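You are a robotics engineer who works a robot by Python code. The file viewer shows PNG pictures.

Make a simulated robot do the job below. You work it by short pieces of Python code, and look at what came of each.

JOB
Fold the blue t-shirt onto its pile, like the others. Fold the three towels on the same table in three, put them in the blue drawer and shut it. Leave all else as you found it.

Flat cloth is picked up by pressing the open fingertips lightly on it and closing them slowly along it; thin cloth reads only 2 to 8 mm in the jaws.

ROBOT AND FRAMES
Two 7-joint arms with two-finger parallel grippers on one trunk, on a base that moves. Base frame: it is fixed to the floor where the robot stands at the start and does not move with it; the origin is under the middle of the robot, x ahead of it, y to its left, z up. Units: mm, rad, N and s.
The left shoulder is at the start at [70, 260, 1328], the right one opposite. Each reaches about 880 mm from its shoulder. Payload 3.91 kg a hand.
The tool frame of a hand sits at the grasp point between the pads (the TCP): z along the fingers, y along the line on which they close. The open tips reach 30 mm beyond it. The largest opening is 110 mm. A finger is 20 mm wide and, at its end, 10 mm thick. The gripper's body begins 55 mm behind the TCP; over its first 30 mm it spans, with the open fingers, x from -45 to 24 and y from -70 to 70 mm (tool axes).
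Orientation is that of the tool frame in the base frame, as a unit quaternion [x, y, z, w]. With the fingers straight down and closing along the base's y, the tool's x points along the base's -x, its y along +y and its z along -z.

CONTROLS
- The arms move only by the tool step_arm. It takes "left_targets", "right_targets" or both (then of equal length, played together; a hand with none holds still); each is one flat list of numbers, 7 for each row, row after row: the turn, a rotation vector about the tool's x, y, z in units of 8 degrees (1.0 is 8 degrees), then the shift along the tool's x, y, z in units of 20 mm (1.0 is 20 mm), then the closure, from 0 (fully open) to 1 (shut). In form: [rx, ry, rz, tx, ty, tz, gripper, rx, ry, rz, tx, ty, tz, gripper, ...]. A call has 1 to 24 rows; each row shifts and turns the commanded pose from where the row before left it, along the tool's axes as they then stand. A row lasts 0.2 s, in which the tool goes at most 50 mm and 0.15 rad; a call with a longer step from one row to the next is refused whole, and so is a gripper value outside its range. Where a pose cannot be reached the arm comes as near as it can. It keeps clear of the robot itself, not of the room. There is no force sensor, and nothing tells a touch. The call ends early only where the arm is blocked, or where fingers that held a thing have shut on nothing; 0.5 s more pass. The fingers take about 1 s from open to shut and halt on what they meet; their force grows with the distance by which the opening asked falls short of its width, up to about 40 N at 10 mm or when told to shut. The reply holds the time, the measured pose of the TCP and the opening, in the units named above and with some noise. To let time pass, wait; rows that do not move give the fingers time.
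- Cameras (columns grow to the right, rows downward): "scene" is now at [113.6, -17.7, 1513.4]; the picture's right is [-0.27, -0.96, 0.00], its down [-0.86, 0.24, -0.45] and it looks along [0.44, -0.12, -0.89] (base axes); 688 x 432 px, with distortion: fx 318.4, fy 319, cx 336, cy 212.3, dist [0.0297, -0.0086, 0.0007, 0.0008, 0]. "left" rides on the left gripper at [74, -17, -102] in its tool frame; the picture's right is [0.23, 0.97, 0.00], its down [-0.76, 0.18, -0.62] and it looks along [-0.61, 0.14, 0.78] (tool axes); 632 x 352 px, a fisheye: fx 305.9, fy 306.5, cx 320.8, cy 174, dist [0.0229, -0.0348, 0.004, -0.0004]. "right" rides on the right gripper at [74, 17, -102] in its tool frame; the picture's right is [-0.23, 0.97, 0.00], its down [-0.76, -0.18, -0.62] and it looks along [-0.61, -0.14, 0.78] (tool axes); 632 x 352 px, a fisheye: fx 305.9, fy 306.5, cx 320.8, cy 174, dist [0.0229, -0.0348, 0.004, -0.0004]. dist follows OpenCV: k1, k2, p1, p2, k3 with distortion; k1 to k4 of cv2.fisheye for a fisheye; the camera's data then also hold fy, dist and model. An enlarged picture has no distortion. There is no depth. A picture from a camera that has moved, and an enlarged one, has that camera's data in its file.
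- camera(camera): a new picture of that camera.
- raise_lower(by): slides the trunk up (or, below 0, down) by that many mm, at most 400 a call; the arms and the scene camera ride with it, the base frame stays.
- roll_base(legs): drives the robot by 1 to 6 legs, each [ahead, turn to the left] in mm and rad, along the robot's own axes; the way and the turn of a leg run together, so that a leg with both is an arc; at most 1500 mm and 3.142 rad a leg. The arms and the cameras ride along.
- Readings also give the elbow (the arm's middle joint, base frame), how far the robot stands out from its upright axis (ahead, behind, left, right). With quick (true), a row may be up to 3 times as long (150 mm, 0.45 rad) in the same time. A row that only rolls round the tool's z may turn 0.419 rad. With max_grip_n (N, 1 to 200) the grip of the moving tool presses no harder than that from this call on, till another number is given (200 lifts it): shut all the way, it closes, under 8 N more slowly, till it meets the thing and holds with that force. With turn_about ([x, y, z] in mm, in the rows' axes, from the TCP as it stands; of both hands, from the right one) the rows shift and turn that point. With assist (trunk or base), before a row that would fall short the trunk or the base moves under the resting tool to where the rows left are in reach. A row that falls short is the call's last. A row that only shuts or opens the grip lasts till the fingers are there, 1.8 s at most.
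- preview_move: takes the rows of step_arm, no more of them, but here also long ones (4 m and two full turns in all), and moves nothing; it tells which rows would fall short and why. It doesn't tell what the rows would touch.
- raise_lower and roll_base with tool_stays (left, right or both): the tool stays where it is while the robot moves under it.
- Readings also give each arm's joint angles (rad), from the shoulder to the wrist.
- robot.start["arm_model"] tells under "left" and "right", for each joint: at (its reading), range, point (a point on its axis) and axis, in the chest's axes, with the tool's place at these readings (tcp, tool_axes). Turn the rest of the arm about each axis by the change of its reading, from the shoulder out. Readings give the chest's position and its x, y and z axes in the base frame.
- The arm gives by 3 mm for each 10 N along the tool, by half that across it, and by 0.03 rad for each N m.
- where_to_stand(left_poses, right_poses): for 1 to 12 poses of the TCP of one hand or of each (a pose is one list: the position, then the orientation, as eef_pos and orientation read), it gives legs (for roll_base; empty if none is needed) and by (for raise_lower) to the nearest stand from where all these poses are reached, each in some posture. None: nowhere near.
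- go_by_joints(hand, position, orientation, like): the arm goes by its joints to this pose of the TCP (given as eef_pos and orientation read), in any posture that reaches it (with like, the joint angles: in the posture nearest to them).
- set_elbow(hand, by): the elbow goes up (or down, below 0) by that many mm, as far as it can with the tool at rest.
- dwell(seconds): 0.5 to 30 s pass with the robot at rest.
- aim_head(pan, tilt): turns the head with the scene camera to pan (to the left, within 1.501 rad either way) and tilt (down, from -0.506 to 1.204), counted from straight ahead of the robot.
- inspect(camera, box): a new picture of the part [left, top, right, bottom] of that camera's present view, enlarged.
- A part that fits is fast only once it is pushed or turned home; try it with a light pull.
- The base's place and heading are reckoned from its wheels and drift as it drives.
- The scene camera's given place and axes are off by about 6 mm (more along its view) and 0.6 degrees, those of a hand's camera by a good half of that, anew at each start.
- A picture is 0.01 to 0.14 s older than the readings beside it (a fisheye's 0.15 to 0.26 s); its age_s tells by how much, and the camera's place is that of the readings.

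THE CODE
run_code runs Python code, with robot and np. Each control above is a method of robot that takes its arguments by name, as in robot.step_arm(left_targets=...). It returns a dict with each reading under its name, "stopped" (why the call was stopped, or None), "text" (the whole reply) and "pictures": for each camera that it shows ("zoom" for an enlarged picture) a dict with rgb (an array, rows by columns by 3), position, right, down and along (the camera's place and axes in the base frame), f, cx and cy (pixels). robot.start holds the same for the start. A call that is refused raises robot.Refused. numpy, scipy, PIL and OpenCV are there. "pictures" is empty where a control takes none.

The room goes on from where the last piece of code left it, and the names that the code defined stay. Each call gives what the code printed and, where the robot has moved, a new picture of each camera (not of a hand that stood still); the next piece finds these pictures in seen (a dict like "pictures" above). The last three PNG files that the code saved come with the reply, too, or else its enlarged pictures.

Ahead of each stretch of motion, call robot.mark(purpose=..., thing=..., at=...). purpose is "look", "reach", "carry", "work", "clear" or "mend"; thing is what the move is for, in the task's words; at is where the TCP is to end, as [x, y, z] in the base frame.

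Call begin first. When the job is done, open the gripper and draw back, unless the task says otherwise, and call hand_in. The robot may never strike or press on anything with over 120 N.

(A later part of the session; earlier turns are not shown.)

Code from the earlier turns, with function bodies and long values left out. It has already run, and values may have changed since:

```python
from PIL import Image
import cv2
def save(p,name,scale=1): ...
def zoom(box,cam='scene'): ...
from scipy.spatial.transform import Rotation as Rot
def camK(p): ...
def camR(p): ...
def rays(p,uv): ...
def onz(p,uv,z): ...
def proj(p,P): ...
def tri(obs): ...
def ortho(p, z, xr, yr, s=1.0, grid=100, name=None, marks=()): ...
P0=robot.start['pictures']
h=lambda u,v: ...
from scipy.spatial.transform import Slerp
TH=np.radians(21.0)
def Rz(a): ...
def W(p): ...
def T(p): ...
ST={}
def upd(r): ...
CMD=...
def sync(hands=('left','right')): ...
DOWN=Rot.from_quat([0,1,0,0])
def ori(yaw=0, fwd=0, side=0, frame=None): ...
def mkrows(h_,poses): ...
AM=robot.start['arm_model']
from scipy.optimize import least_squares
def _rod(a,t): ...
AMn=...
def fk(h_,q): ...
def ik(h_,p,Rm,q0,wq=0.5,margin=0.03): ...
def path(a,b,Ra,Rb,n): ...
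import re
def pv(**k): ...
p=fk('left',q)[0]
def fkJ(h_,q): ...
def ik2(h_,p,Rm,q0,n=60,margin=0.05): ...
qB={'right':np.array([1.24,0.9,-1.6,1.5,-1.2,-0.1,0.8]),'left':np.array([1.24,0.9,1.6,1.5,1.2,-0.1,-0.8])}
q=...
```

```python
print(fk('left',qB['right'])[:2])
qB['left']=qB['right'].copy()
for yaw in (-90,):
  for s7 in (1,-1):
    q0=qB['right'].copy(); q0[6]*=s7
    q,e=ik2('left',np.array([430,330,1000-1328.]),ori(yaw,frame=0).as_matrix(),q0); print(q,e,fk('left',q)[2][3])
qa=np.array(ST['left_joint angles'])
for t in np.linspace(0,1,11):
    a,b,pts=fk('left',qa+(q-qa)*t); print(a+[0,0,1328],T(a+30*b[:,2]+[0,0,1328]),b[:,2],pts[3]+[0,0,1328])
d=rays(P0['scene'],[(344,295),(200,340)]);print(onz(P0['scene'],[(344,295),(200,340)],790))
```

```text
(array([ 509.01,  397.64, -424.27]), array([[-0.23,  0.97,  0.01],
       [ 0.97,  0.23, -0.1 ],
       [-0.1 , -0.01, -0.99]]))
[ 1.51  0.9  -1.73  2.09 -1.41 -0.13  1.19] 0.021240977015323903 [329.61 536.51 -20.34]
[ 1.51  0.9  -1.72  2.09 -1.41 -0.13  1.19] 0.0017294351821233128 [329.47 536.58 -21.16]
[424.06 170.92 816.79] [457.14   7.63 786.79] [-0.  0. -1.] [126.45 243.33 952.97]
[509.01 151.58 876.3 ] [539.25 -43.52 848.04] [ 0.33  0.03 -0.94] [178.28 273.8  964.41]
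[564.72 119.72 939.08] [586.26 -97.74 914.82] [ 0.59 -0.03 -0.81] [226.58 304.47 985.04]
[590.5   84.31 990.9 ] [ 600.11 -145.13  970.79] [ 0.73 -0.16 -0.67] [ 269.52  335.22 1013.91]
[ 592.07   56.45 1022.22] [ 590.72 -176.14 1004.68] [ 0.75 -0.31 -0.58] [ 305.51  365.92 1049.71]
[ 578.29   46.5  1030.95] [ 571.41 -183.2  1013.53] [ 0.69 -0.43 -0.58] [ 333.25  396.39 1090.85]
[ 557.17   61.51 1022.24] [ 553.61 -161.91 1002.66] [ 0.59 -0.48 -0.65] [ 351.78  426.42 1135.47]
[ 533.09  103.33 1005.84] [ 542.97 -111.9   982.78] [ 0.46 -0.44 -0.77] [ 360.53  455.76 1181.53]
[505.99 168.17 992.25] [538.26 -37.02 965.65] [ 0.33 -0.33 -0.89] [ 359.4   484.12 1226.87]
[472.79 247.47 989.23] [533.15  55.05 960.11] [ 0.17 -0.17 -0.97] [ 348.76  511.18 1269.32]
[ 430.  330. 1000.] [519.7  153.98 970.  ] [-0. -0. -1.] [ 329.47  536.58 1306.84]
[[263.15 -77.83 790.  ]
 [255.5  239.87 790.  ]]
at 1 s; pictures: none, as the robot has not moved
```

```python
HANDS=('left','right')
def show(r=None):
    for h_ in HANDS:
        e=np.array(ST[h_+'_eef_pos'])-CMD[h_]['p']
        print(h_,'T',T(ST[h_+'_eef_pos']).round(1),'err',T(e).round(1),'rot %.3f'%(Rot.from_quat(ST[h_+'_orientation']).inv()*CMD[h_]['R']).magnitude(),'w',ST[h_+'_width'],'elbow',T(ST[h_+'_elbow']).round(0),'q',np.array(ST[h_+'_joint angles']).round(2))
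    x,y,a=ST['robot x, y, heading']; print('base T',T([x,y,0])[:2].round(0),'head %.1f'%np.degrees(a-TH),'chest z',ST['chest position'][2],'t',ST['clock'],'stopped',ST['stopped'])
def g_of(w): return 1-w/110.
def cur(h_): return T(CMD[h_]['p']),CMD[h_]['R'],CMD[h_]['g']
def plan(wps,speed=45,rspeed=0.14):
    """wps: list of dict hand->(pT or None, R or None, g or None), optional 'n' rows, 'v' mm per row. returns poses per hand"""
    hs=[h_ for h_ in HANDS if any(h_ in w for w in wps)]
    st={h_:(CMD[h_]['p'],CMD[h_]['R'],CMD[h_]['g']) for h_ in hs}; out={h_:[] for h_ in hs}
    for w in wps:
        tg={};n=w.get('n',1)
        for h_ in hs:
            a=list(w.get(h_,(None,None,None)))+[None,None]
            tg[h_]=(st[h_][0] if a[0] is None else W(a[0]), st[h_][1] if a[1] is None else a[1], st[h_][2] if a[2] is None else a[2])
            n=max(n,int(np.ceil(np.linalg.norm(tg[h_][0]-st[h_][0])/w.get('v',speed)-1e-6)),int(np.ceil((st[h_][1].inv()*tg[h_][1]).magnitude()/rspeed-1e-6)))
        for h_ in hs:
            (p0,R0,g0),(p1,R1,g1)=st[h_],tg[h_]; rv=(R0.inv()*R1).as_rotvec()
            for t in np.arange(1,n+1)/n: out[h_].append((p0+(p1-p0)*t,R0*Rot.from_rotvec(rv*t),g0+(g1-g0)*t))
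            st[h_]=tg[h_]
    return out
def check(wps,**k):
    out=plan(wps,**k); n=len(next(iter(out.values())))
    idx=sorted(set(np.round(np.linspace(0,n-1,min(n,24))).astype(int)))
    t=pv(**{h_+'_targets':mkrows(h_,[out[h_][i] for i in idx]) for h_ in out}); return n,t
def go(wps,force=False,speed=45,rspeed=0.14,**kw):
    out=plan(wps,speed,rspeed); n=len(next(iter(out.values())))
    if not force:
        _,t=check(wps,speed=speed,rspeed=rspeed)
        if 'short' in t: raise RuntimeError('NOT MOVED: '+t)
    nch=int(np.ceil(n/24)); cuts=np.round(np.linspace(0,n,nch+1)).astype(int)
    for i,j in zip(cuts[:-1],cuts[1:]):
        r=upd(robot.step_arm(**{h_+'_targets':mkrows(h_,out[h_][i:j]) for h_ in out},**kw))
        for h_ in out: CMD[h_]['p'],CMD[h_]['R'],CMD[h_]['g']=out[h_][j-1]
        if r['stopped']:
            sync(list(out)); show(); raise RuntimeError('STOPPED: '+str(r['stopped']))
    return r
def mark(purpose,thing,pT): robot.mark(purpose=purpose,thing=thing,at=[float(round(x,1)) for x in W(pT)])
def trunk(by,**k):
    r=upd(robot.raise_lower(by=by,**k)); sync(); return r
robot.mark(purpose='reach',thing='blue t-shirt',at=[430,330,1060])
trunk(100); show()
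q,e=ik2('left',np.array([430,330,1060-1428.]),ori(-90,frame=0).as_matrix(),q)
r=upd(robot.go_by_joints(hand='left',position=[430,330,1060],orientation=list(ori(-90,frame=0).as_quat()),like=list(q))); sync(); show()
r=go([dict(right=(T([430,-330,1060]),ori(90,frame=0),g_of(60)),left=(None,None,g_of(60)))]); show()
```

```text
left T [457.3   6.3 915.7] err [0. 0. 0.] rot 0.000 w 110.2 elbow [ 206.  181. 1053.] q [ 0.07 -0.03 -0.23  1.77 -0.04 -1.84  0.27]
right T [ 405.2 -465.7  937.9] err [0. 0. 0.] rot 0.000 w 110.2 elbow [ 211. -539. 1311.] q [ 1.24  0.54 -1.8   1.28 -1.11 -0.16  2.31]
base T [-1. -1.] head -20.8 chest z 1428.2 t 3.1 stopped None
left T [ 519.8  154.  1059.9] err [0. 0. 0.] rot 0.000 w 110.2 elbow [ 500.  379. 1387.] q [ 1.44  0.88 -1.77  2.02 -1.33 -0.21  1.13]
right T [ 404.9 -465.6  938.4] err [0. 0. 0.] rot 0.000 w 110.2 elbow [ 211. -539. 1312.] q [ 1.24  0.54 -1.8   1.28 -1.11 -0.16  2.31]
base T [-1. -1.] head -20.8 chest z 1428.4 t 6.5 stopped None
left T [ 520.2  153.8 1059.6] err [ 0.3 -0.2 -0.3] rot 0.005 w 59.8 elbow [ 500.  378. 1386.] q [ 1.43  0.88 -1.77  2.02 -1.33 -0.21  1.12]
right T [ 282.7 -461.8 1059.9] err [-0.5  0.4 -0.1] rot 0.003 w 59.8 elbow [ 127. -614. 1412.] q [ 1.55  0.86 -1.96  2.03 -1.21 -0.19  1.14]
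base T [-1. -1.] head -20.8 chest z 1429.0 t 9.3 stopped None
at 9 s; pictures: scene, right, left
```

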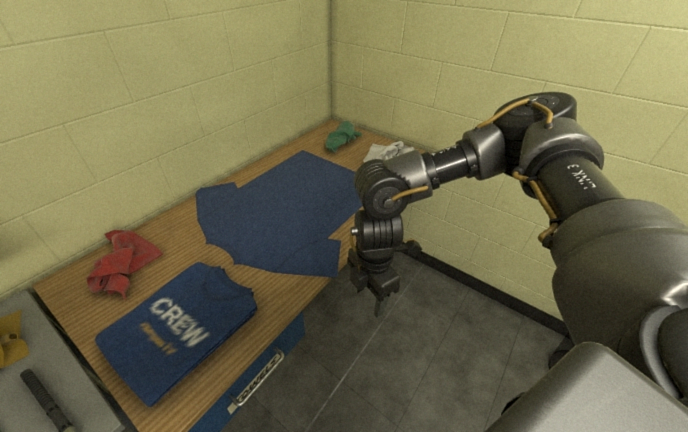

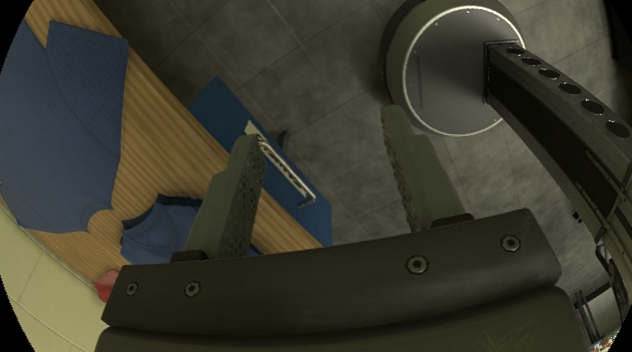

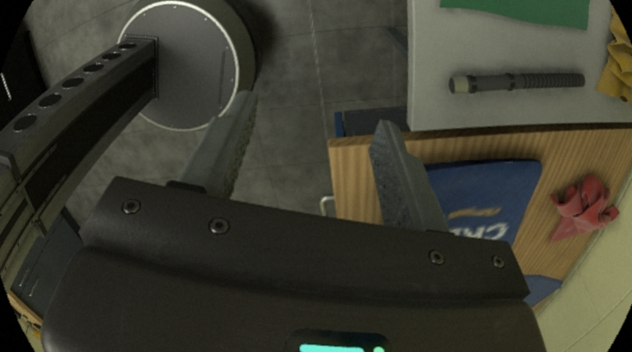

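```python
def ortho(p,z,xr,yr,s=1.0,grid=100,name=None,marks=(),lines=()):
    # table frame; picture: up=+u, left=+v ; s px per mm
    xs=np.arange(xr[1],xr[0],-1/s); ys=np.arange(yr[1],yr[0],-1/s)
    Y,X=np.meshgrid(ys,xs); P=W(np.c_[X.ravel(),Y.ravel(),np.full(X.size,z)])
    ps=p if isinstance(p,list) else [p]; im=None
    for q in ps:
        uv=proj(q,P).astype(np.float32).reshape(X.shape+(2,))
        w=cv2.remap(q['rgb'],uv[...,0],uv[...,1],cv2.INTER_CUBIC)
        h_,w_=q['rgb'].shape[:2]
        ok=(uv[...,0]>=1)&(uv[...,0]<w_-2)&(uv[...,1]>=1)&(uv[...,1]<h_-2)
        if im is None: im=np.zeros_like(w)
        im[ok]=w[ok]
    raw=im.copy()
    px=lambda m:(int(round((yr[1]-m[1])*s)),int(round((xr[1]-m[0])*s)))
    if grid:
        ov=im.copy()
        gx=range(int(np.ceil(xr[0]/grid))*grid,int(xr[1])+1,grid); gy=range(int(np.ceil(yr[0]/grid))*grid,int(yr[1])+1,grid)
        for x in gx: r=px((x,0))[1]; cv2.line(ov,(0,r),(im.shape[1],r),(255,255,255),1)
        for y in gy: c=px((0,y))[0]; cv2.line(ov,(c,0),(c,im.shape[0]),(255,255,255),1)
        im=cv2.addWeighted(ov,.18,im,.82,0)
        for x in gx: cv2.putText(im,str(x),(2,px((x,0))[1]-2),0,.38,(255,255,0),1)
        for y in gy: cv2.putText(im,str(y),(px((0,y))[0]+2,10),0,.38,(0,255,255),1)
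    for m in marks: cv2.drawMarker(im,px(m),(255,0,255),cv2.MARKER_CROSS,10,1)
    for l in lines: cv2.polylines(im,[np.array([px(m) for m in l])],False,(255,0,255),1)
    if name: Image.fromarray(im).save(name)
    return raw
P1=dict(seen)
_=ortho(P1['scene'],790,(400,1350),(-1600,100),s=0.8,name='a.png')
_=ortho(P1['right'],790,(400,1350),(-1000,100),s=0.8,name='b.png')
_=ortho(P1['left'],790,(400,1350),(-1000,100),s=0.8,name='c.png')
```

```text
at 9 s; pictures: a.png, b.png, c.png
```

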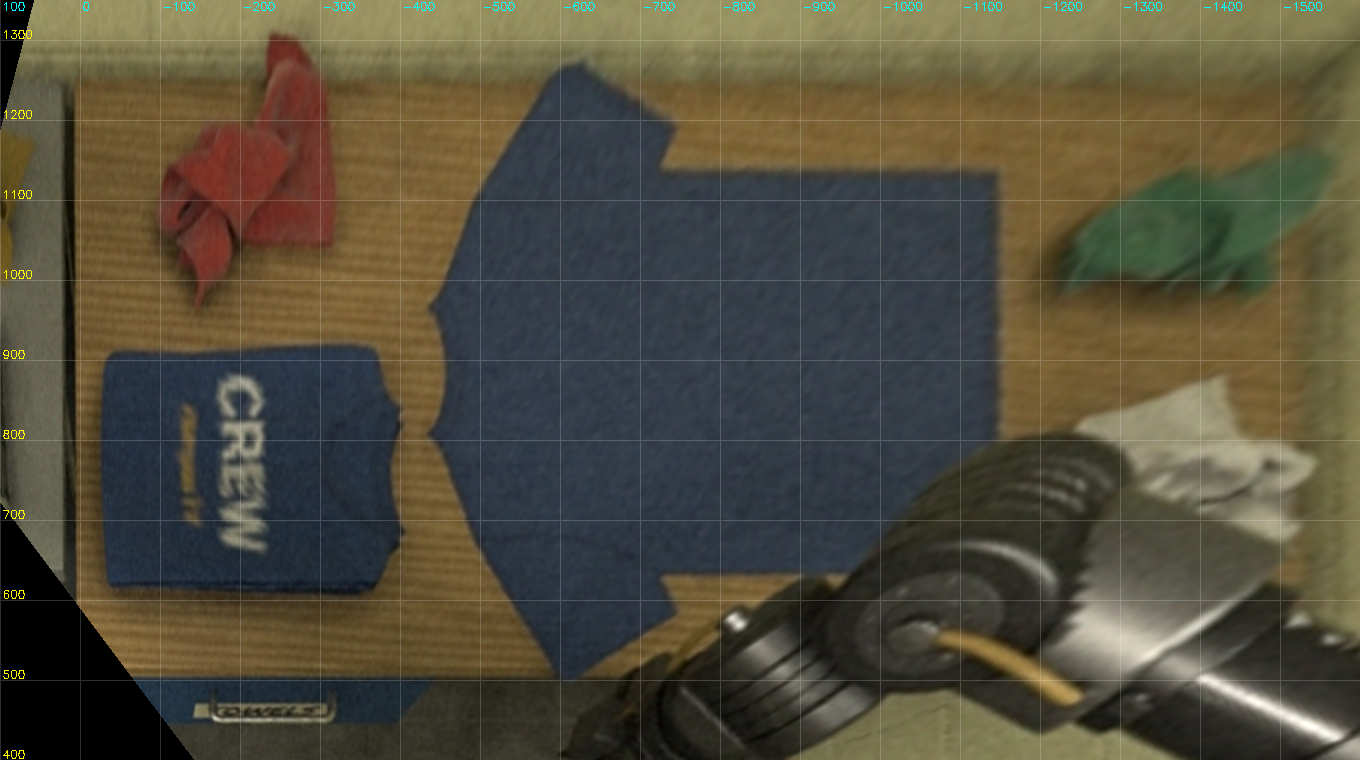

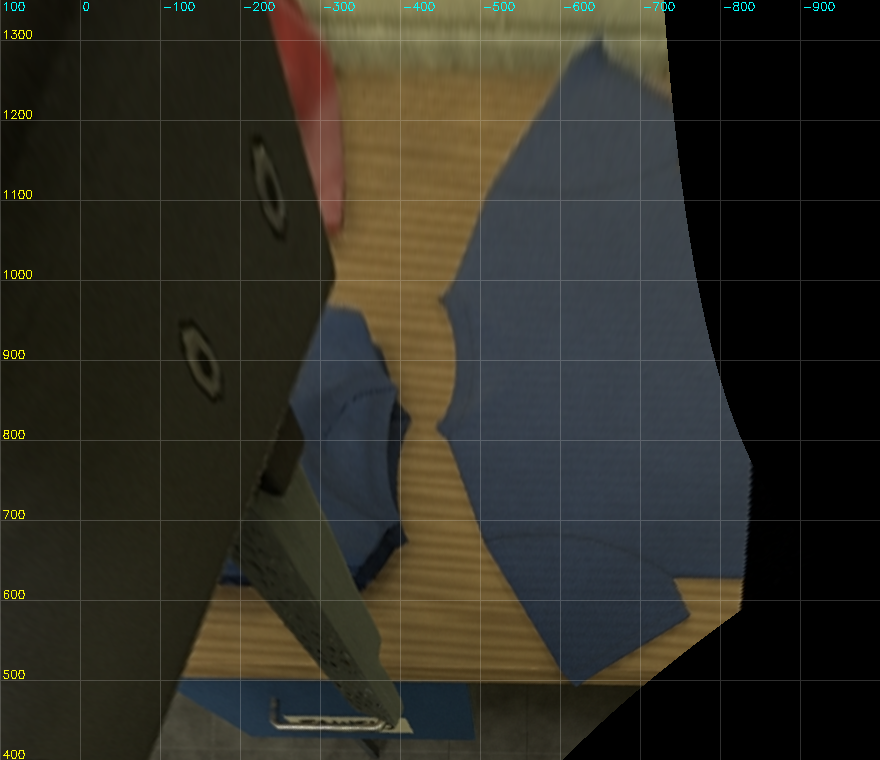

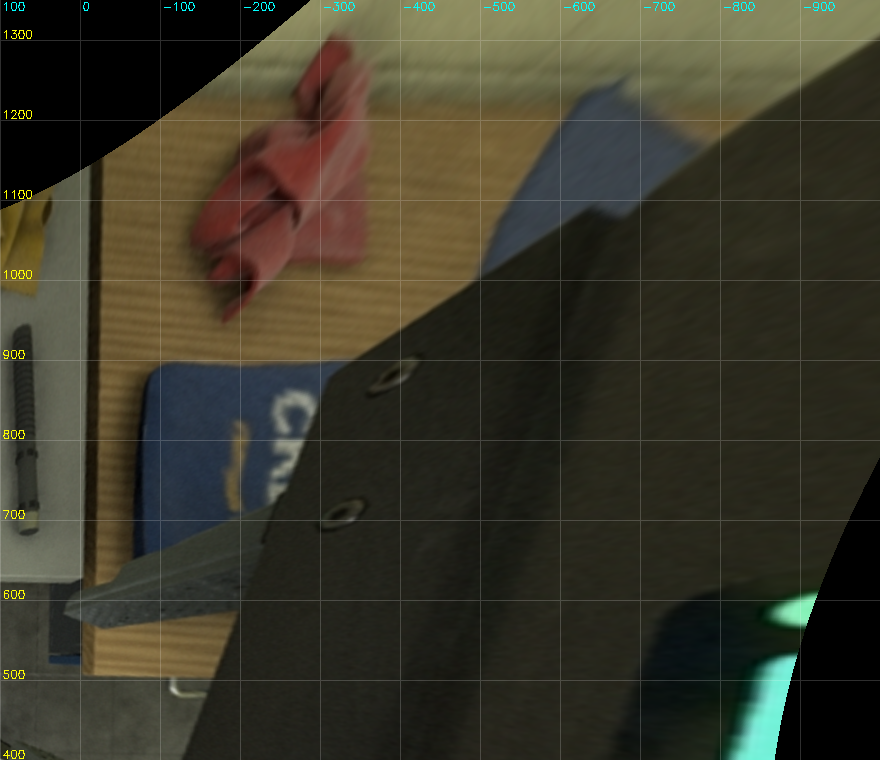

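```python
def baseT():
    x,y,a=ST['robot x, y, heading']; return T([x,y,0])[:2],a-TH
def simlegs(legs,n=20):
    p,a=baseT(); p=p.copy(); out=[]
    for d,t in legs:
        for i in range(n):
            p=p+d/n*np.array([np.cos(a+t/n/2),np.sin(a+t/n/2)]); a+=t/n; out.append((p.copy(),a))
    return out
def sweep(legs):
    p0,a0=baseT(); pts={k:Rz(-a0).apply(T(ST[k])-np.r_[p0,0]) for k in('left_elbow','right_elbow','left_eef_pos','right_eef_pos')}
    tr=simlegs(legs)
    for k,v in pts.items():
        A=np.array([Rz(a).apply(v)+np.r_[p,0] for p,a in tr]); print(k,'u',A[:,0].min().round(),A[:,0].max().round(),'v',A[:,1].min().round(),A[:,1].max().round())
    print('end',tr[-1][0],np.degrees(tr[-1][1]))
def drive(legs,**k):
    r=upd(robot.roll_base(legs=[[float(a),float(b)] for a,b in legs],**k)); sync(); return r
def head(pan,tilt): return upd(robot.aim_head(pan=pan,tilt=tilt))
p,a=baseT()
legs=[(0,-np.pi/2-a),(540,0),(250*np.pi/2,np.pi/2)]
sweep(legs)
mark('reach','blue t-shirt',[680,-1120,1060])
drive(legs); head(0,0.95); show()
```

```text
left_elbow u 522.0 686.0 v -874.0 347.0
right_elbow u -529.0 587.0 v -1389.0 -339.0
left_eef_pos u 329.0 688.0 v -973.0 122.0
right_eef_pos u -331.0 678.0 v -1262.0 -430.0
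end [ 248.87 -790.68] 5.088887490341627e-14
left T [ 685.5 -448.5 1059.9] err [-0.3 -0.3  0.3] rot 0.000 w 59.8 elbow [ 587. -246. 1386.] q [ 1.43  0.88 -1.77  2.02 -1.33 -0.21  1.13]
right T [  684.7 -1108.   1059.1] err [-0.3 -0.4  0. ] rot 0.000 w 59.8 elbow [  594. -1305.  1411.] q [ 1.55  0.86 -1.96  2.03 -1.21 -0.19  1.14]
base T [ 256. -778.] head 0.2 chest z 1429.0 t 21.1 stopped None
at 21 s; pictures: scene, right, left
```

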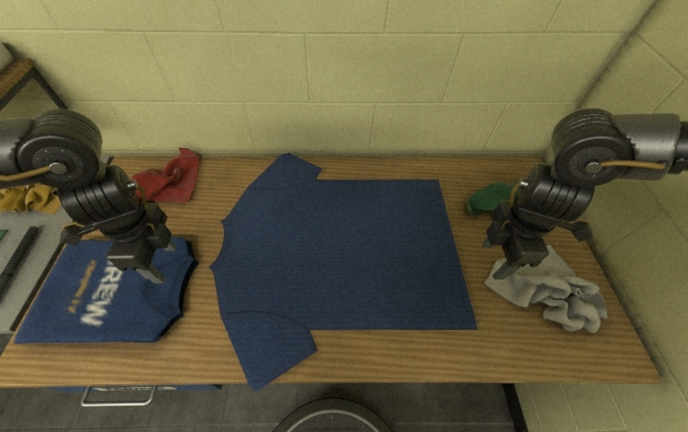

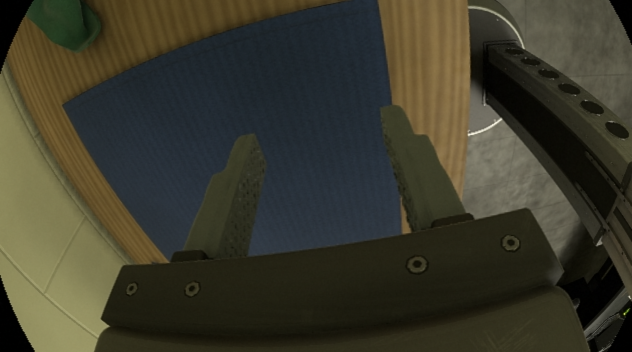

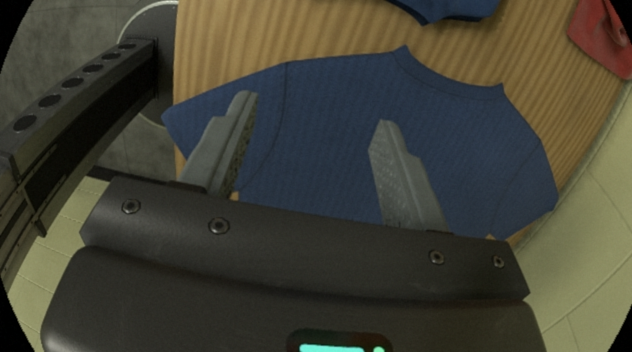

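```python
P2=dict(seen)
zs=[zoom(b) for b in ([0,210,230,354],[190,140,420,284],[190,270,420,414],[330,160,560,304],[330,250,560,394])]
save(zs[0],'a.png',1.6)
zl=zoom([330,0,560,128],'left'); save(zl,'b.png')
_=ortho([P2['scene']]+zs,795,(450,1320),(-1250,50),s=1,name='c.png')
for nm,obs in dict(hemfar=[('scene',(438.5,180)),('right',(63,104))],hemnear=[('scene',(477,328.5)),('right',(377,0))],tip=[('scene',(255,391)),('left',(162,113))],colN=[('scene',(211,266)),('left',(405,45))],colF=[('scene',(221,221)),('left',(501,83))]).items():
    X,e=tri([(P2[c],uv) for c,uv in obs]); print(nm,T(X),np.round(e,1))
```

```text
hemfar [ 1121.74 -1139.15   787.19] [1.4 2.5]
hemnear [  613.01 -1131.69   799.8 ] [0.4 0.7]
tip [ 481.01 -598.08  796.69] [2.9 3.7]
colN [ 777.79 -434.51  820.54] [1.  2.5]
colF [ 915.69 -435.83  832.55] [0.1 0.2]
at 21 s; pictures: a.png, b.png, c.png
```

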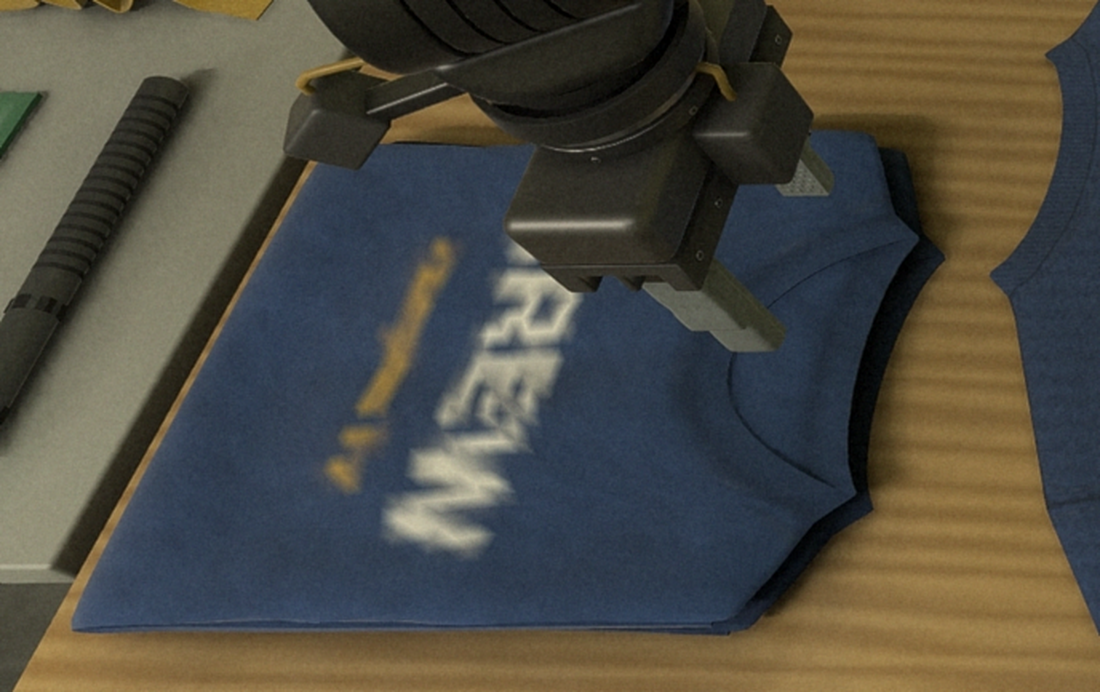

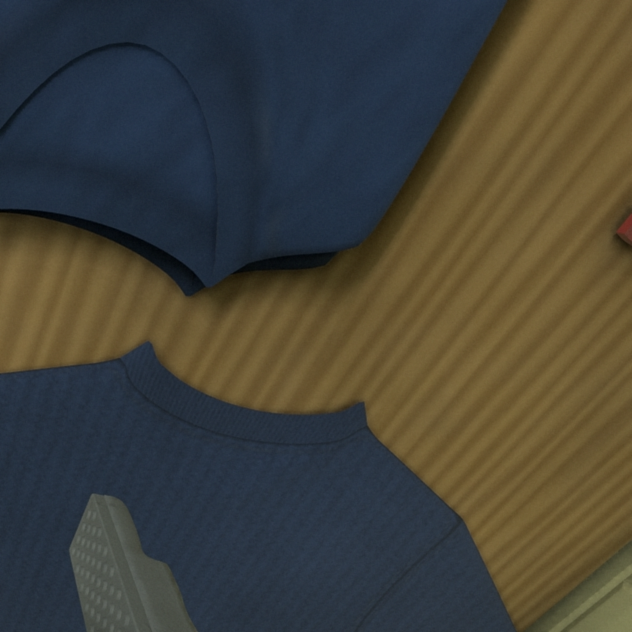

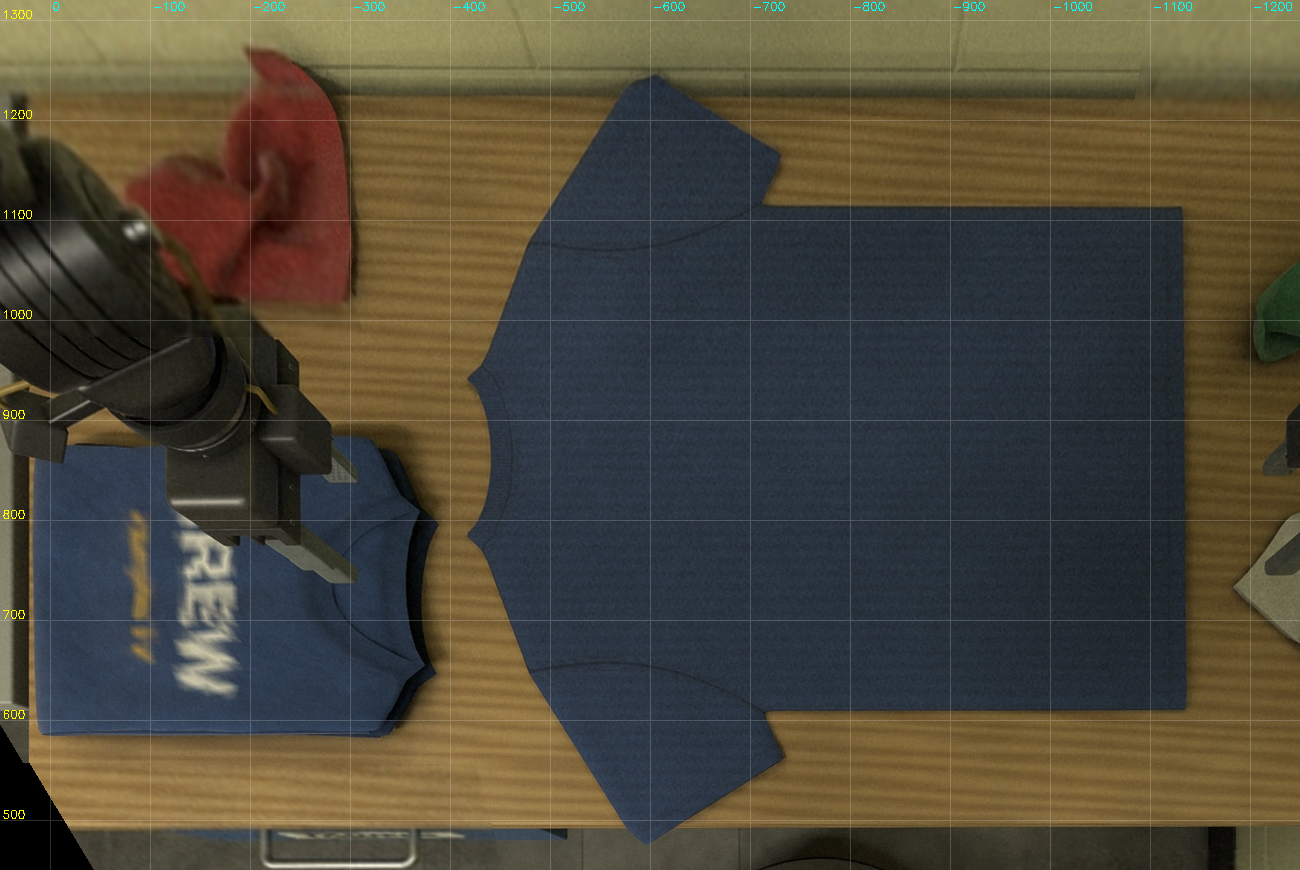

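```python
zL=[zoom(b,'left') for b in ([140,20,420,176],[330,0,610,156],[330,110,610,266])]
zR=[zoom(b,'right') for b in ([30,20,310,176],[230,0,510,156])]
shirtpts=[(786,-418),(941,-418),(477,-596),(564,-734),(610,-714),(611,-1136),(1112,-1131),(1114,-712),(1165,-730),(647,-479),(1078,-478)]
_=ortho([P2['left']]+zL,795,(450,1320),(-900,-200),s=1,name='a.png',marks=shirtpts)
_=ortho([P2['right']]+zR,795,(450,1320),(-1300,-600),s=1,name='b.png',marks=shirtpts)
def tipcorners(h_):
    p=np.array(ST[h_+'_eef_pos']);R=Rot.from_quat(ST[h_+'_orientation']);w=ST[h_+'_width']/2
    return np.array([p+R.apply([x,s*(w+y),30]) for s in(-1,1) for x,y in((-10,0),(10,0),(10,10),(-10,10))])
def drawpts(p,P,sc=1):
    im=cv2.resize(p['rgb'],None,fx=sc,fy=sc,interpolation=cv2.INTER_CUBIC)
    for u,v in proj(p,P): 
        if u>-100: cv2.circle(im,(int(round((u+.5)*sc-.5)),int(round((v+.5)*sc-.5))),2,(255,0,255),-1)
    return im
za=zoom([110,210,210,310]); zb=zoom([460,210,560,310])
Image.fromarray(np.hstack([drawpts(za,tipcorners('left')),drawpts(zb,tipcorners('right'))])).save('c.png')
```

```text
at 21 s; pictures: a.png, b.png, c.png
```

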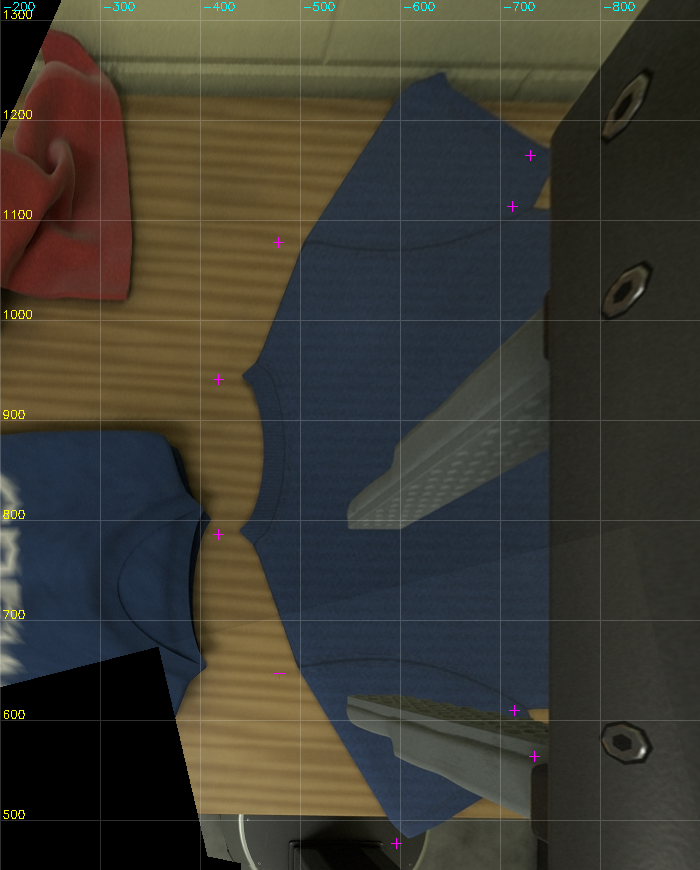

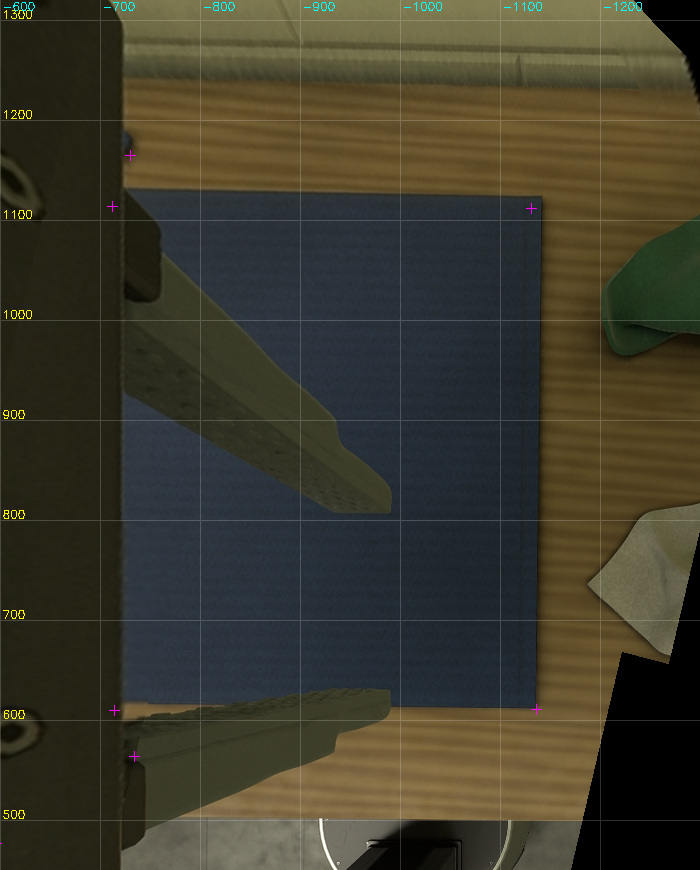

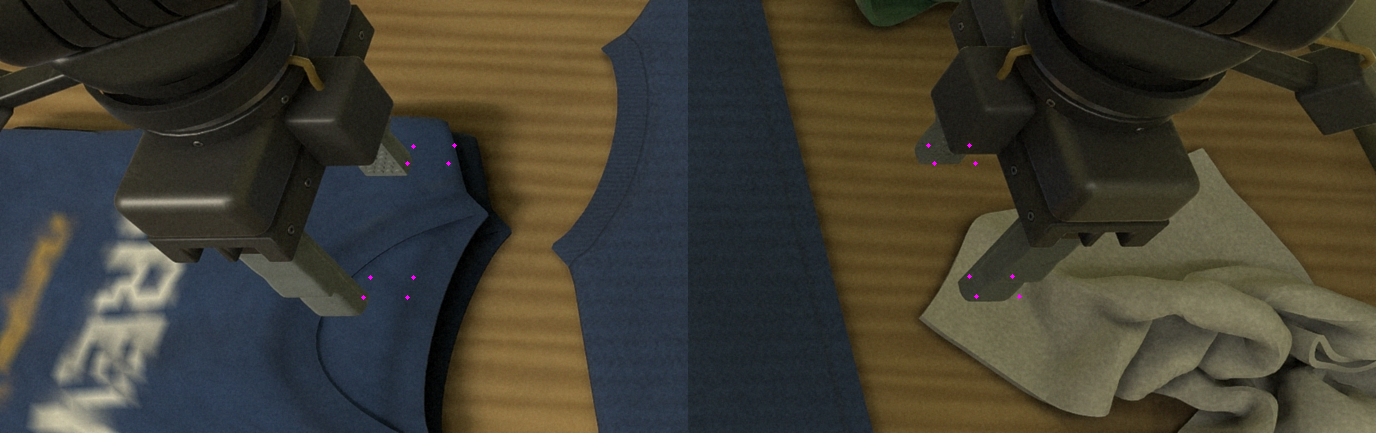

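```python
CAL={c:np.zeros(6) for c in('scene','left','right')}
def corr(p,x):
    q=dict(p); R=camR(p)  # rows: right, down, along
    q['position']=np.array(p['position'])+x[:3]@R
    R2=Rot.from_rotvec(x[3:]).as_matrix().T@R
    q['right'],q['down'],q['along']=R2; return q
OBS=[]  # (cam, picture, uv, known 3d point, sigma px)
tl,tr=tipcorners('left'),tipcorners('right')
def addtips(z,tips,pred2obs,sig=3):
    uv=proj(z,tips)
    for a,b in pred2obs:
        i=np.argmin(np.linalg.norm(uv-a,axis=1)); OBS.append(('scene',z,np.array(b,float),tips[i],sig))
addtips(za,tl,[((407,164),(364,175)),((449,164),(407,176)),((364,298),(321,316)),((408,298),(365,316))])
addtips(zb,tr,[((247,164),(232,163)),((288,164),(274,163)),((289,297),(280,301)),((332,297),(323,301))])
TIES=[[('scene',(786,-418)),('left',(790,-439))],[('scene',(941,-418)),('left',(944,-441))],[('scene',(647,-479)),('left',(654,-498))],[('scene',(1078,-478)),('left',(1077,-503))],
[('scene',(610,-714)),('left',(612,-727))],[('scene',(1114,-712)),('left',(1113,-730))],[('scene',(1017,-299)),('left',(1020,-326))],[('scene',(477,-596)),('left',(483,-609))],
[('scene',(1112,-1131)),('right',(1123,-1142))],[('scene',(611,-1136)),('right',(613,-1136))],[('scene',(732,-1183)),('right',(735,-1187))]]
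TIES=[[(c,P2[c],proj(P2[c],W([a[0],a[1],795]))[0]) for c,a in t] for t in TIES]
def resid(x,ZK=None):
    C=dict(scene=x[:6],left=x[6:12],right=x[12:18]); z=x[18]; r=[]
    for c,p,uv,X,s in OBS: r+=list((proj(corr(p,C[c]),X)[0]-uv)/s)
    for t in TIES:
        a,b=[onz(corr(p,C[c]),[uv],z)[0] for c,p,uv in t]; r+=list((a-b)[:2]/1.5)
    r+=list(x[:6]/[5,5,10,.008,.008,.008])
    for k in(6,12): r+=list(x[k:k+6]/[2.5,2.5,4,.005,.005,.005])
    if ZK is not None: r.append((z-ZK)/0.5)
    return np.array(r)
s=least_squares(resid,np.r_[np.zeros(18),795],x_scale=np.r_[[1,1,1,.001,.001,.001]*3,1])
np.set_printoptions(precision=3)
print(s.x[:18].reshape(3,6),s.x[18],np.sqrt(np.diag(np.linalg.inv(s.jac.T@s.jac)))[18]);np.set_printoptions(precision=1);print(s.fun)
CAL=dict(scene=s.x[:6],left=s.x[6:12],right=s.x[12:18]); ZT=s.x[18]
C=lambda p,c='scene':corr(p,CAL[c])
_=ortho([C(p) for p in [P2['scene']]+zs],ZT,(450,1320),(-1250,50),s=1,name='c.png')
```

```text
[[-0.071  1.232 13.731  0.005  0.016  0.006]
 [ 1.072  2.729 -1.983 -0.003  0.002  0.   ]
 [ 0.442 -2.271  1.081  0.003  0.004 -0.001]] 802.4119604415065 2.7126963312046057
[ 0.5  0.6  0.4  0.1 -0.5 -0.3 -0.1 -0.5  0.7  0.6  0.4  0.5 -0.5 -0.3 -0.2 -0.5  0.5  0.1 -0.2 -0.1 -0.9  0.2  0.4  1.1  1.   0.  -0.7 -1.5 -0.2  0.4  0.5
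 -0.4 -0.4  0.2  0.4 -0.5 -0.1 -0.  -0.   0.2  1.4  0.6  2.   0.8  0.4  1.1 -0.5 -0.7  0.5  0.   0.2 -0.9  0.3  0.6  0.8 -0.1]
at 21 s; pictures: c.png
```

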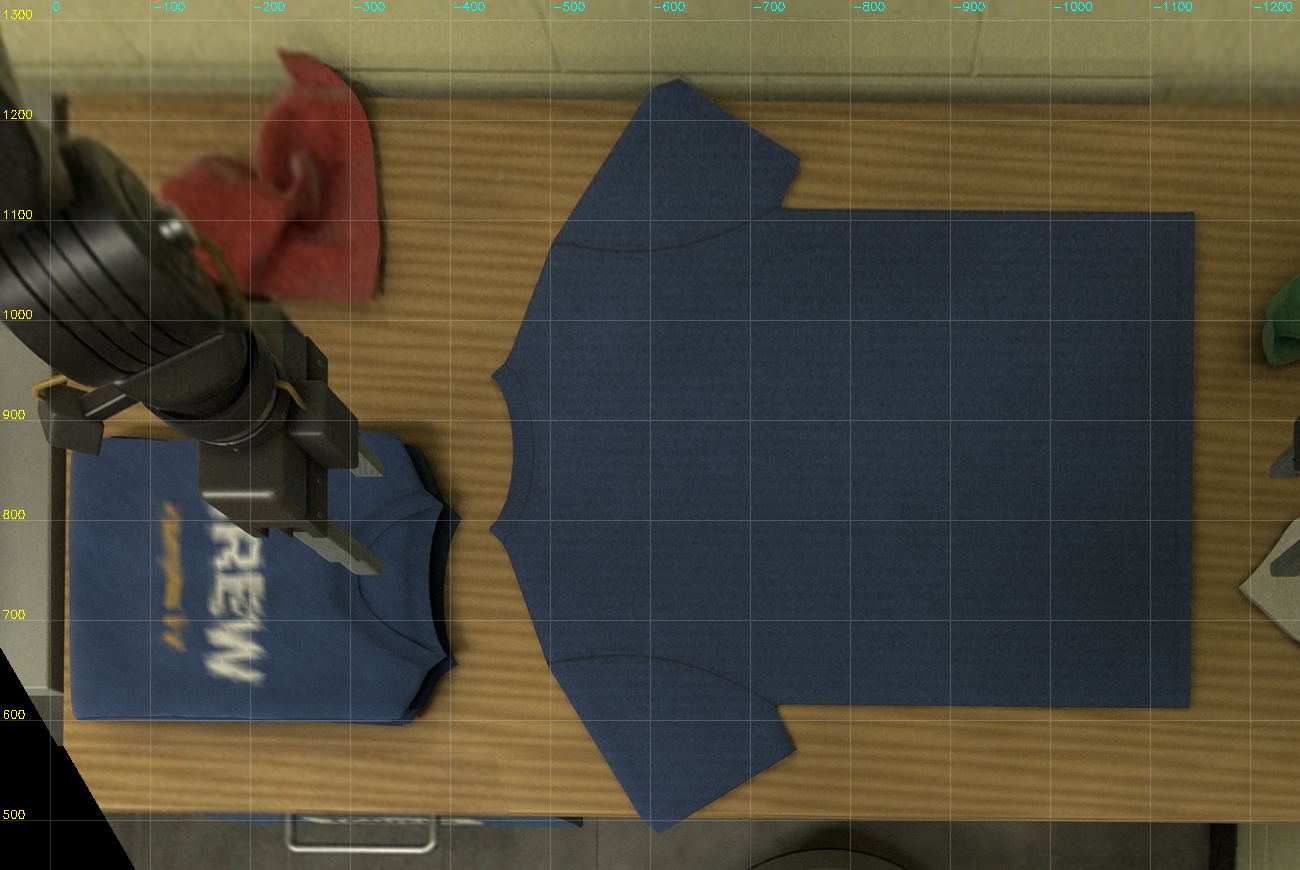

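```python
RL,RR=ori(-90),ori(90)
mark('reach','blue t-shirt (near sleeve and hem)',[548,-640,833])
trunk(-130)
go([dict(left=([548,-640,875],RL,g_of(52)),right=([648,-1122,875],RR,g_of(52))),dict(left=([548,-640,843],),right=([648,-1122,843],),v=16)]); show()
def snap(cam,box=None):
    p=robot.camera(camera=cam)['pictures'][cam] if box is None else zoom(box,cam)
    return C(p,cam)
```

```text
left T [ 548.7 -640.9  842.5] err [ 0.7 -0.9 -0.5] rot 0.003 w 53.0 elbow [ 684. -462. 1186.] q [ 1.3  0.2 -2.1  2.2 -1.2 -0.6  1.9]
right T [  647.4 -1121.8   842. ] err [-0.6  0.2 -1. ] rot 0.002 w 53.0 elbow [  577. -1313.  1226.] q [ 1.3  0.9 -2.   2.  -1.  -0.4  1. ]
base T [ 256. -778.] head 0.2 chest z 1298.8 t 25.4 stopped None
at 25 s; pictures: scene, right, left
```

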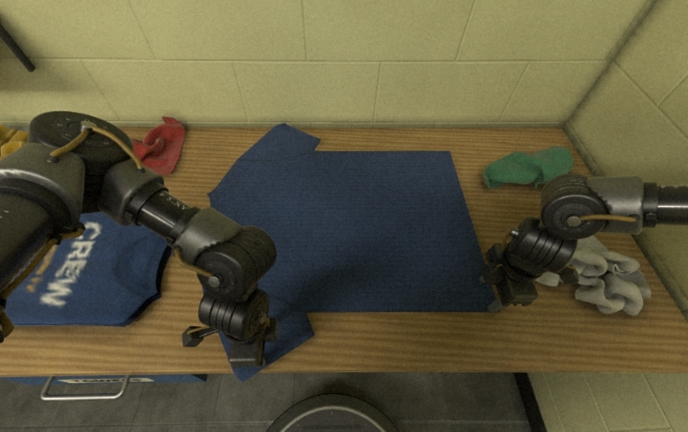

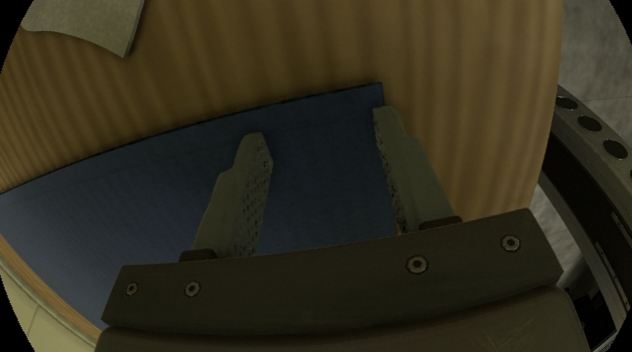

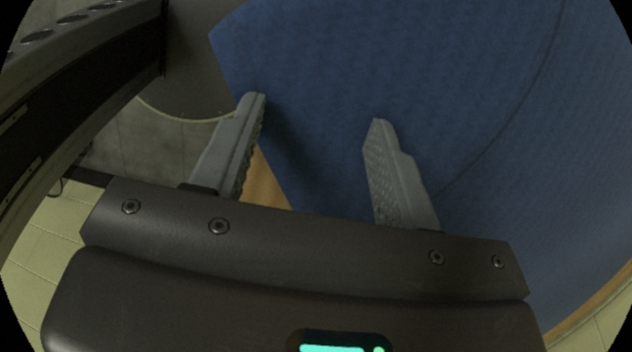

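```python
print(T(onz(C(seen['right'],'right'),[(382,82)],ZT)), T(onz(C(seen['left'],'left'),[(208,35),(270,170)],ZT)))
X,e=tri([(C(seen['right'],'right'),(382,82)),(C(P2['scene']),proj(P2['scene'],W([611,-1136,795]))[0])]);print(T(X),e)
def err(h_): return T(np.array(ST[h_+'_eef_pos'])-CMD[h_]['p'])
z={'left':843.,'right':843.}; done=set()
for i in range(9):
    w={}
    for h_ in HANDS:
        if h_ not in done:
            z[h_]-=(5 if i==0 else 2); p=cur(h_)[0]; p[2]=z[h_]; w[h_]=(p,)
    if not w: break
    go([w],force=True)
    print([(h_,z[h_],ST[h_+'_eef_pos'][2],err(h_).round(1)) for h_ in HANDS])
    for h_ in HANDS:
        if err(h_)[2]>1.2: done.add(h_)
```

```text
[[  612.  -1137.9   802.4]] [[ 486.9 -609.   802.4]
 [ 529.2 -684.5  802.4]]
[  612.2 -1139.    804.8] [0.29049477126314216, 0.04017753215876649]
[('left', 838.0, 837.2, array([ 1. , -0.6, -0.8])), ('right', 838.0, 836.9, array([ 0.4,  0.8, -1.1]))]
[('left', 836.0, 835.2, array([ 0.9, -1. , -0.8])), ('right', 836.0, 835.3, array([ 0.5,  0.2, -0.7]))]
[('left', 834.0, 833.4, array([ 0.9, -1.1, -0.6])), ('right', 834.0, 833.2, array([ 0.4,  0.2, -0.8]))]
[('left', 832.0, 832.6, array([ 0.8, -1.2,  0.6])), ('right', 832.0, 832.4, array([0.1, 0.1, 0.4]))]
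[('left', 830.0, 832.3, array([ 0.6, -1.1,  2.3])), ('right', 830.0, 832.0, array([0.1, 0.2, 2. ]))]
at 31 s; pictures: scene, right, left
```

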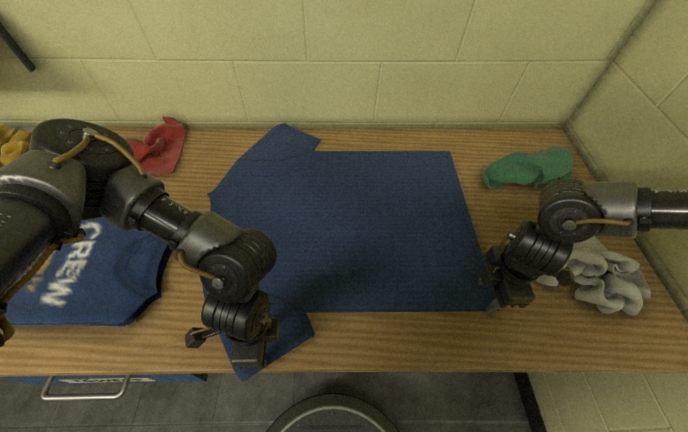

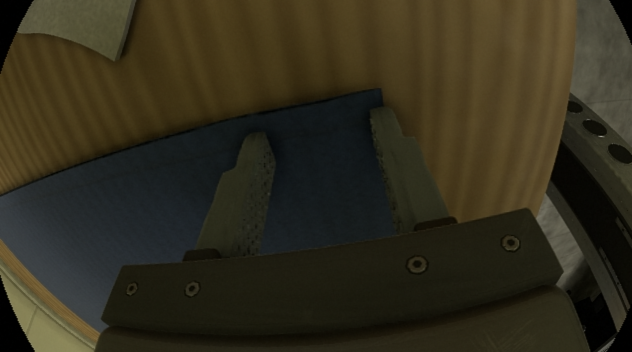

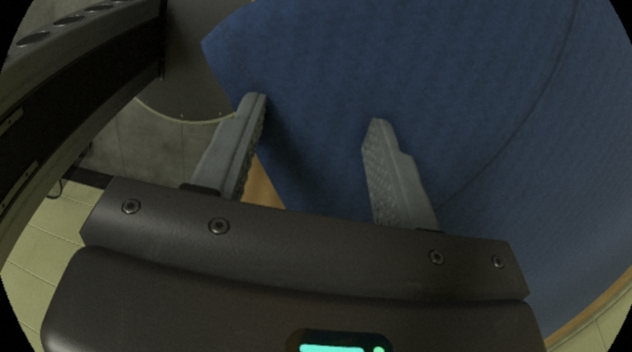

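```python
mark('work','blue t-shirt (pinch near side)',[571,-640,830])
go([dict(left=([566,-640,830],None,g_of(15)),right=([666,-1122,830],None,g_of(15)),n=6),dict(left=([571,-640,830.5],None,1),right=([671,-1122,830.5],None,1),n=1),dict(left=(None,),right=(None,),n=2)],force=True); show()
a=zoom([220,40,440,200],'left'); b=zoom([210,50,430,210],'right')
```

```text
left T [ 569.9 -640.8  832.5] err [-1.1 -0.8  2. ] rot 0.005 w 3.1 elbow [ 681. -448. 1184.] q [ 1.3  0.3 -2.1  2.1 -1.2 -0.5  1.8]
right T [  670.  -1121.7   832.4] err [-1.   0.3  1.9] rot 0.005 w 5.8 elbow [  586. -1303.  1220.] q [ 1.3  0.8 -2.   1.9 -1.  -0.3  1. ]
base T [ 256. -778.] head 0.2 chest z 1298.8 t 32.9 stopped None
at 33 s; pictures: scene, right, left, 072_zoom.png, 073_zoom.png
```

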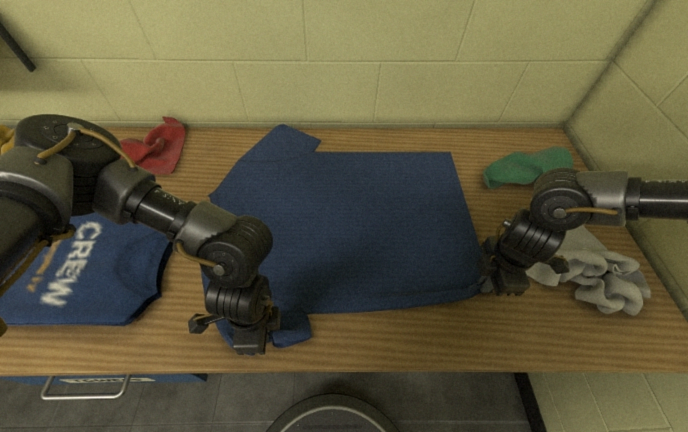

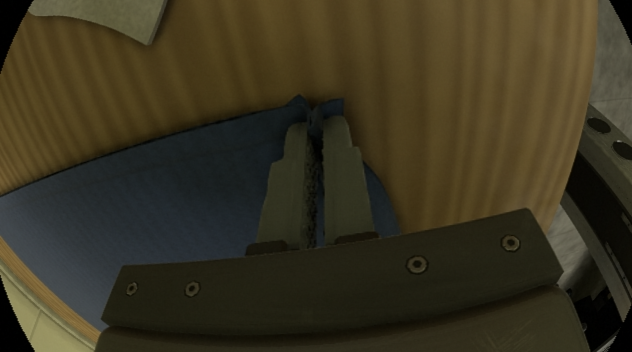

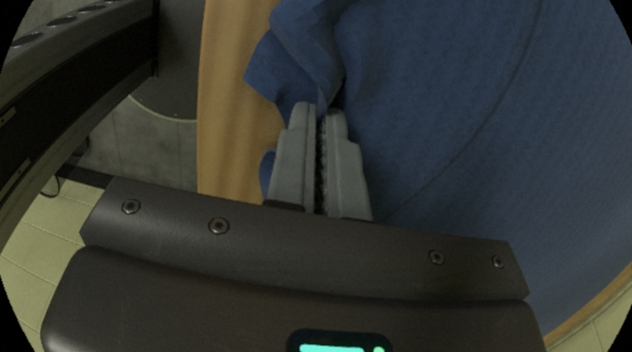

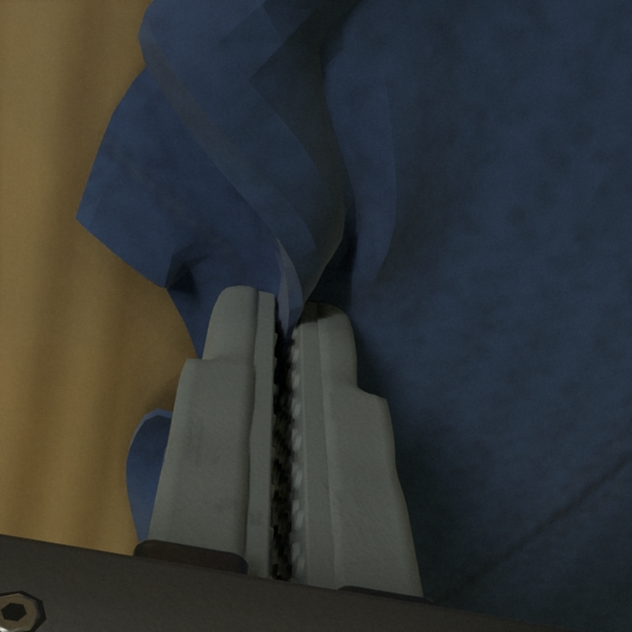

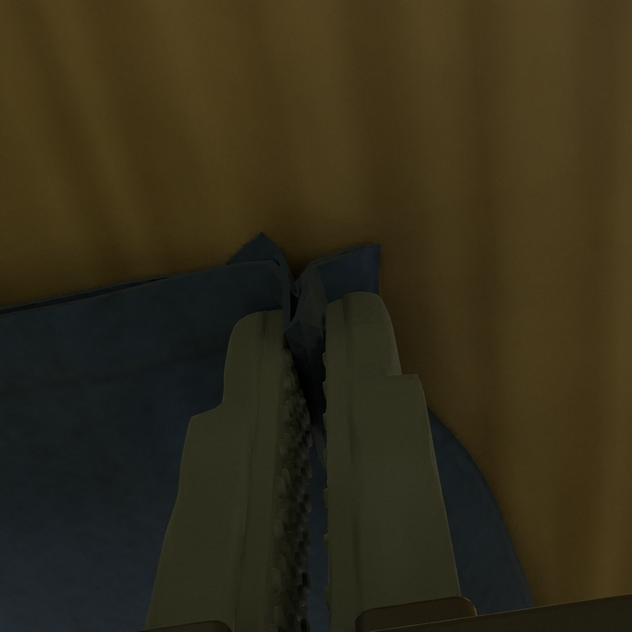

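```python
mark('work','blue t-shirt (fold near side in)',[872,-640,848])
def arcw(th,r,u0,v,sgn=1,zend=12,z0=833,hs=1.0):
    a=np.radians(th); return [u0-sgn*r*np.cos(a),v,z0+hs*r*np.sin(a)+zend*th/180]
wp=[dict(left=(arcw(t,151,722,-640,hs=.95),),right=(arcw(t,52,723,-1124,hs=1.1),)) for t in (8,20,34,48,62,76,90,104,118)]
go(wp); show()
a=zoom([170,170,540,400])
```

```text
left T [ 793.5 -640.2  967.3] err [ 0.6 -0.2 -0.2] rot 0.006 w 3.1 elbow [ 697. -442. 1319.] q [ 1.7  0.3 -2.   1.6 -1.2  0.1  1.3]
right T [  747.4 -1123.6   890.3] err [-0.   0.4 -1.1] rot 0.006 w 3.4 elbow [  613. -1284.  1260.] q [ 1.5  0.8 -2.   1.7 -1.1 -0.1  0.9]
base T [ 256. -778.] head 0.2 chest z 1298.0 t 35.2 stopped None
at 36 s; pictures: scene, right, left, 077_zoom.png
```

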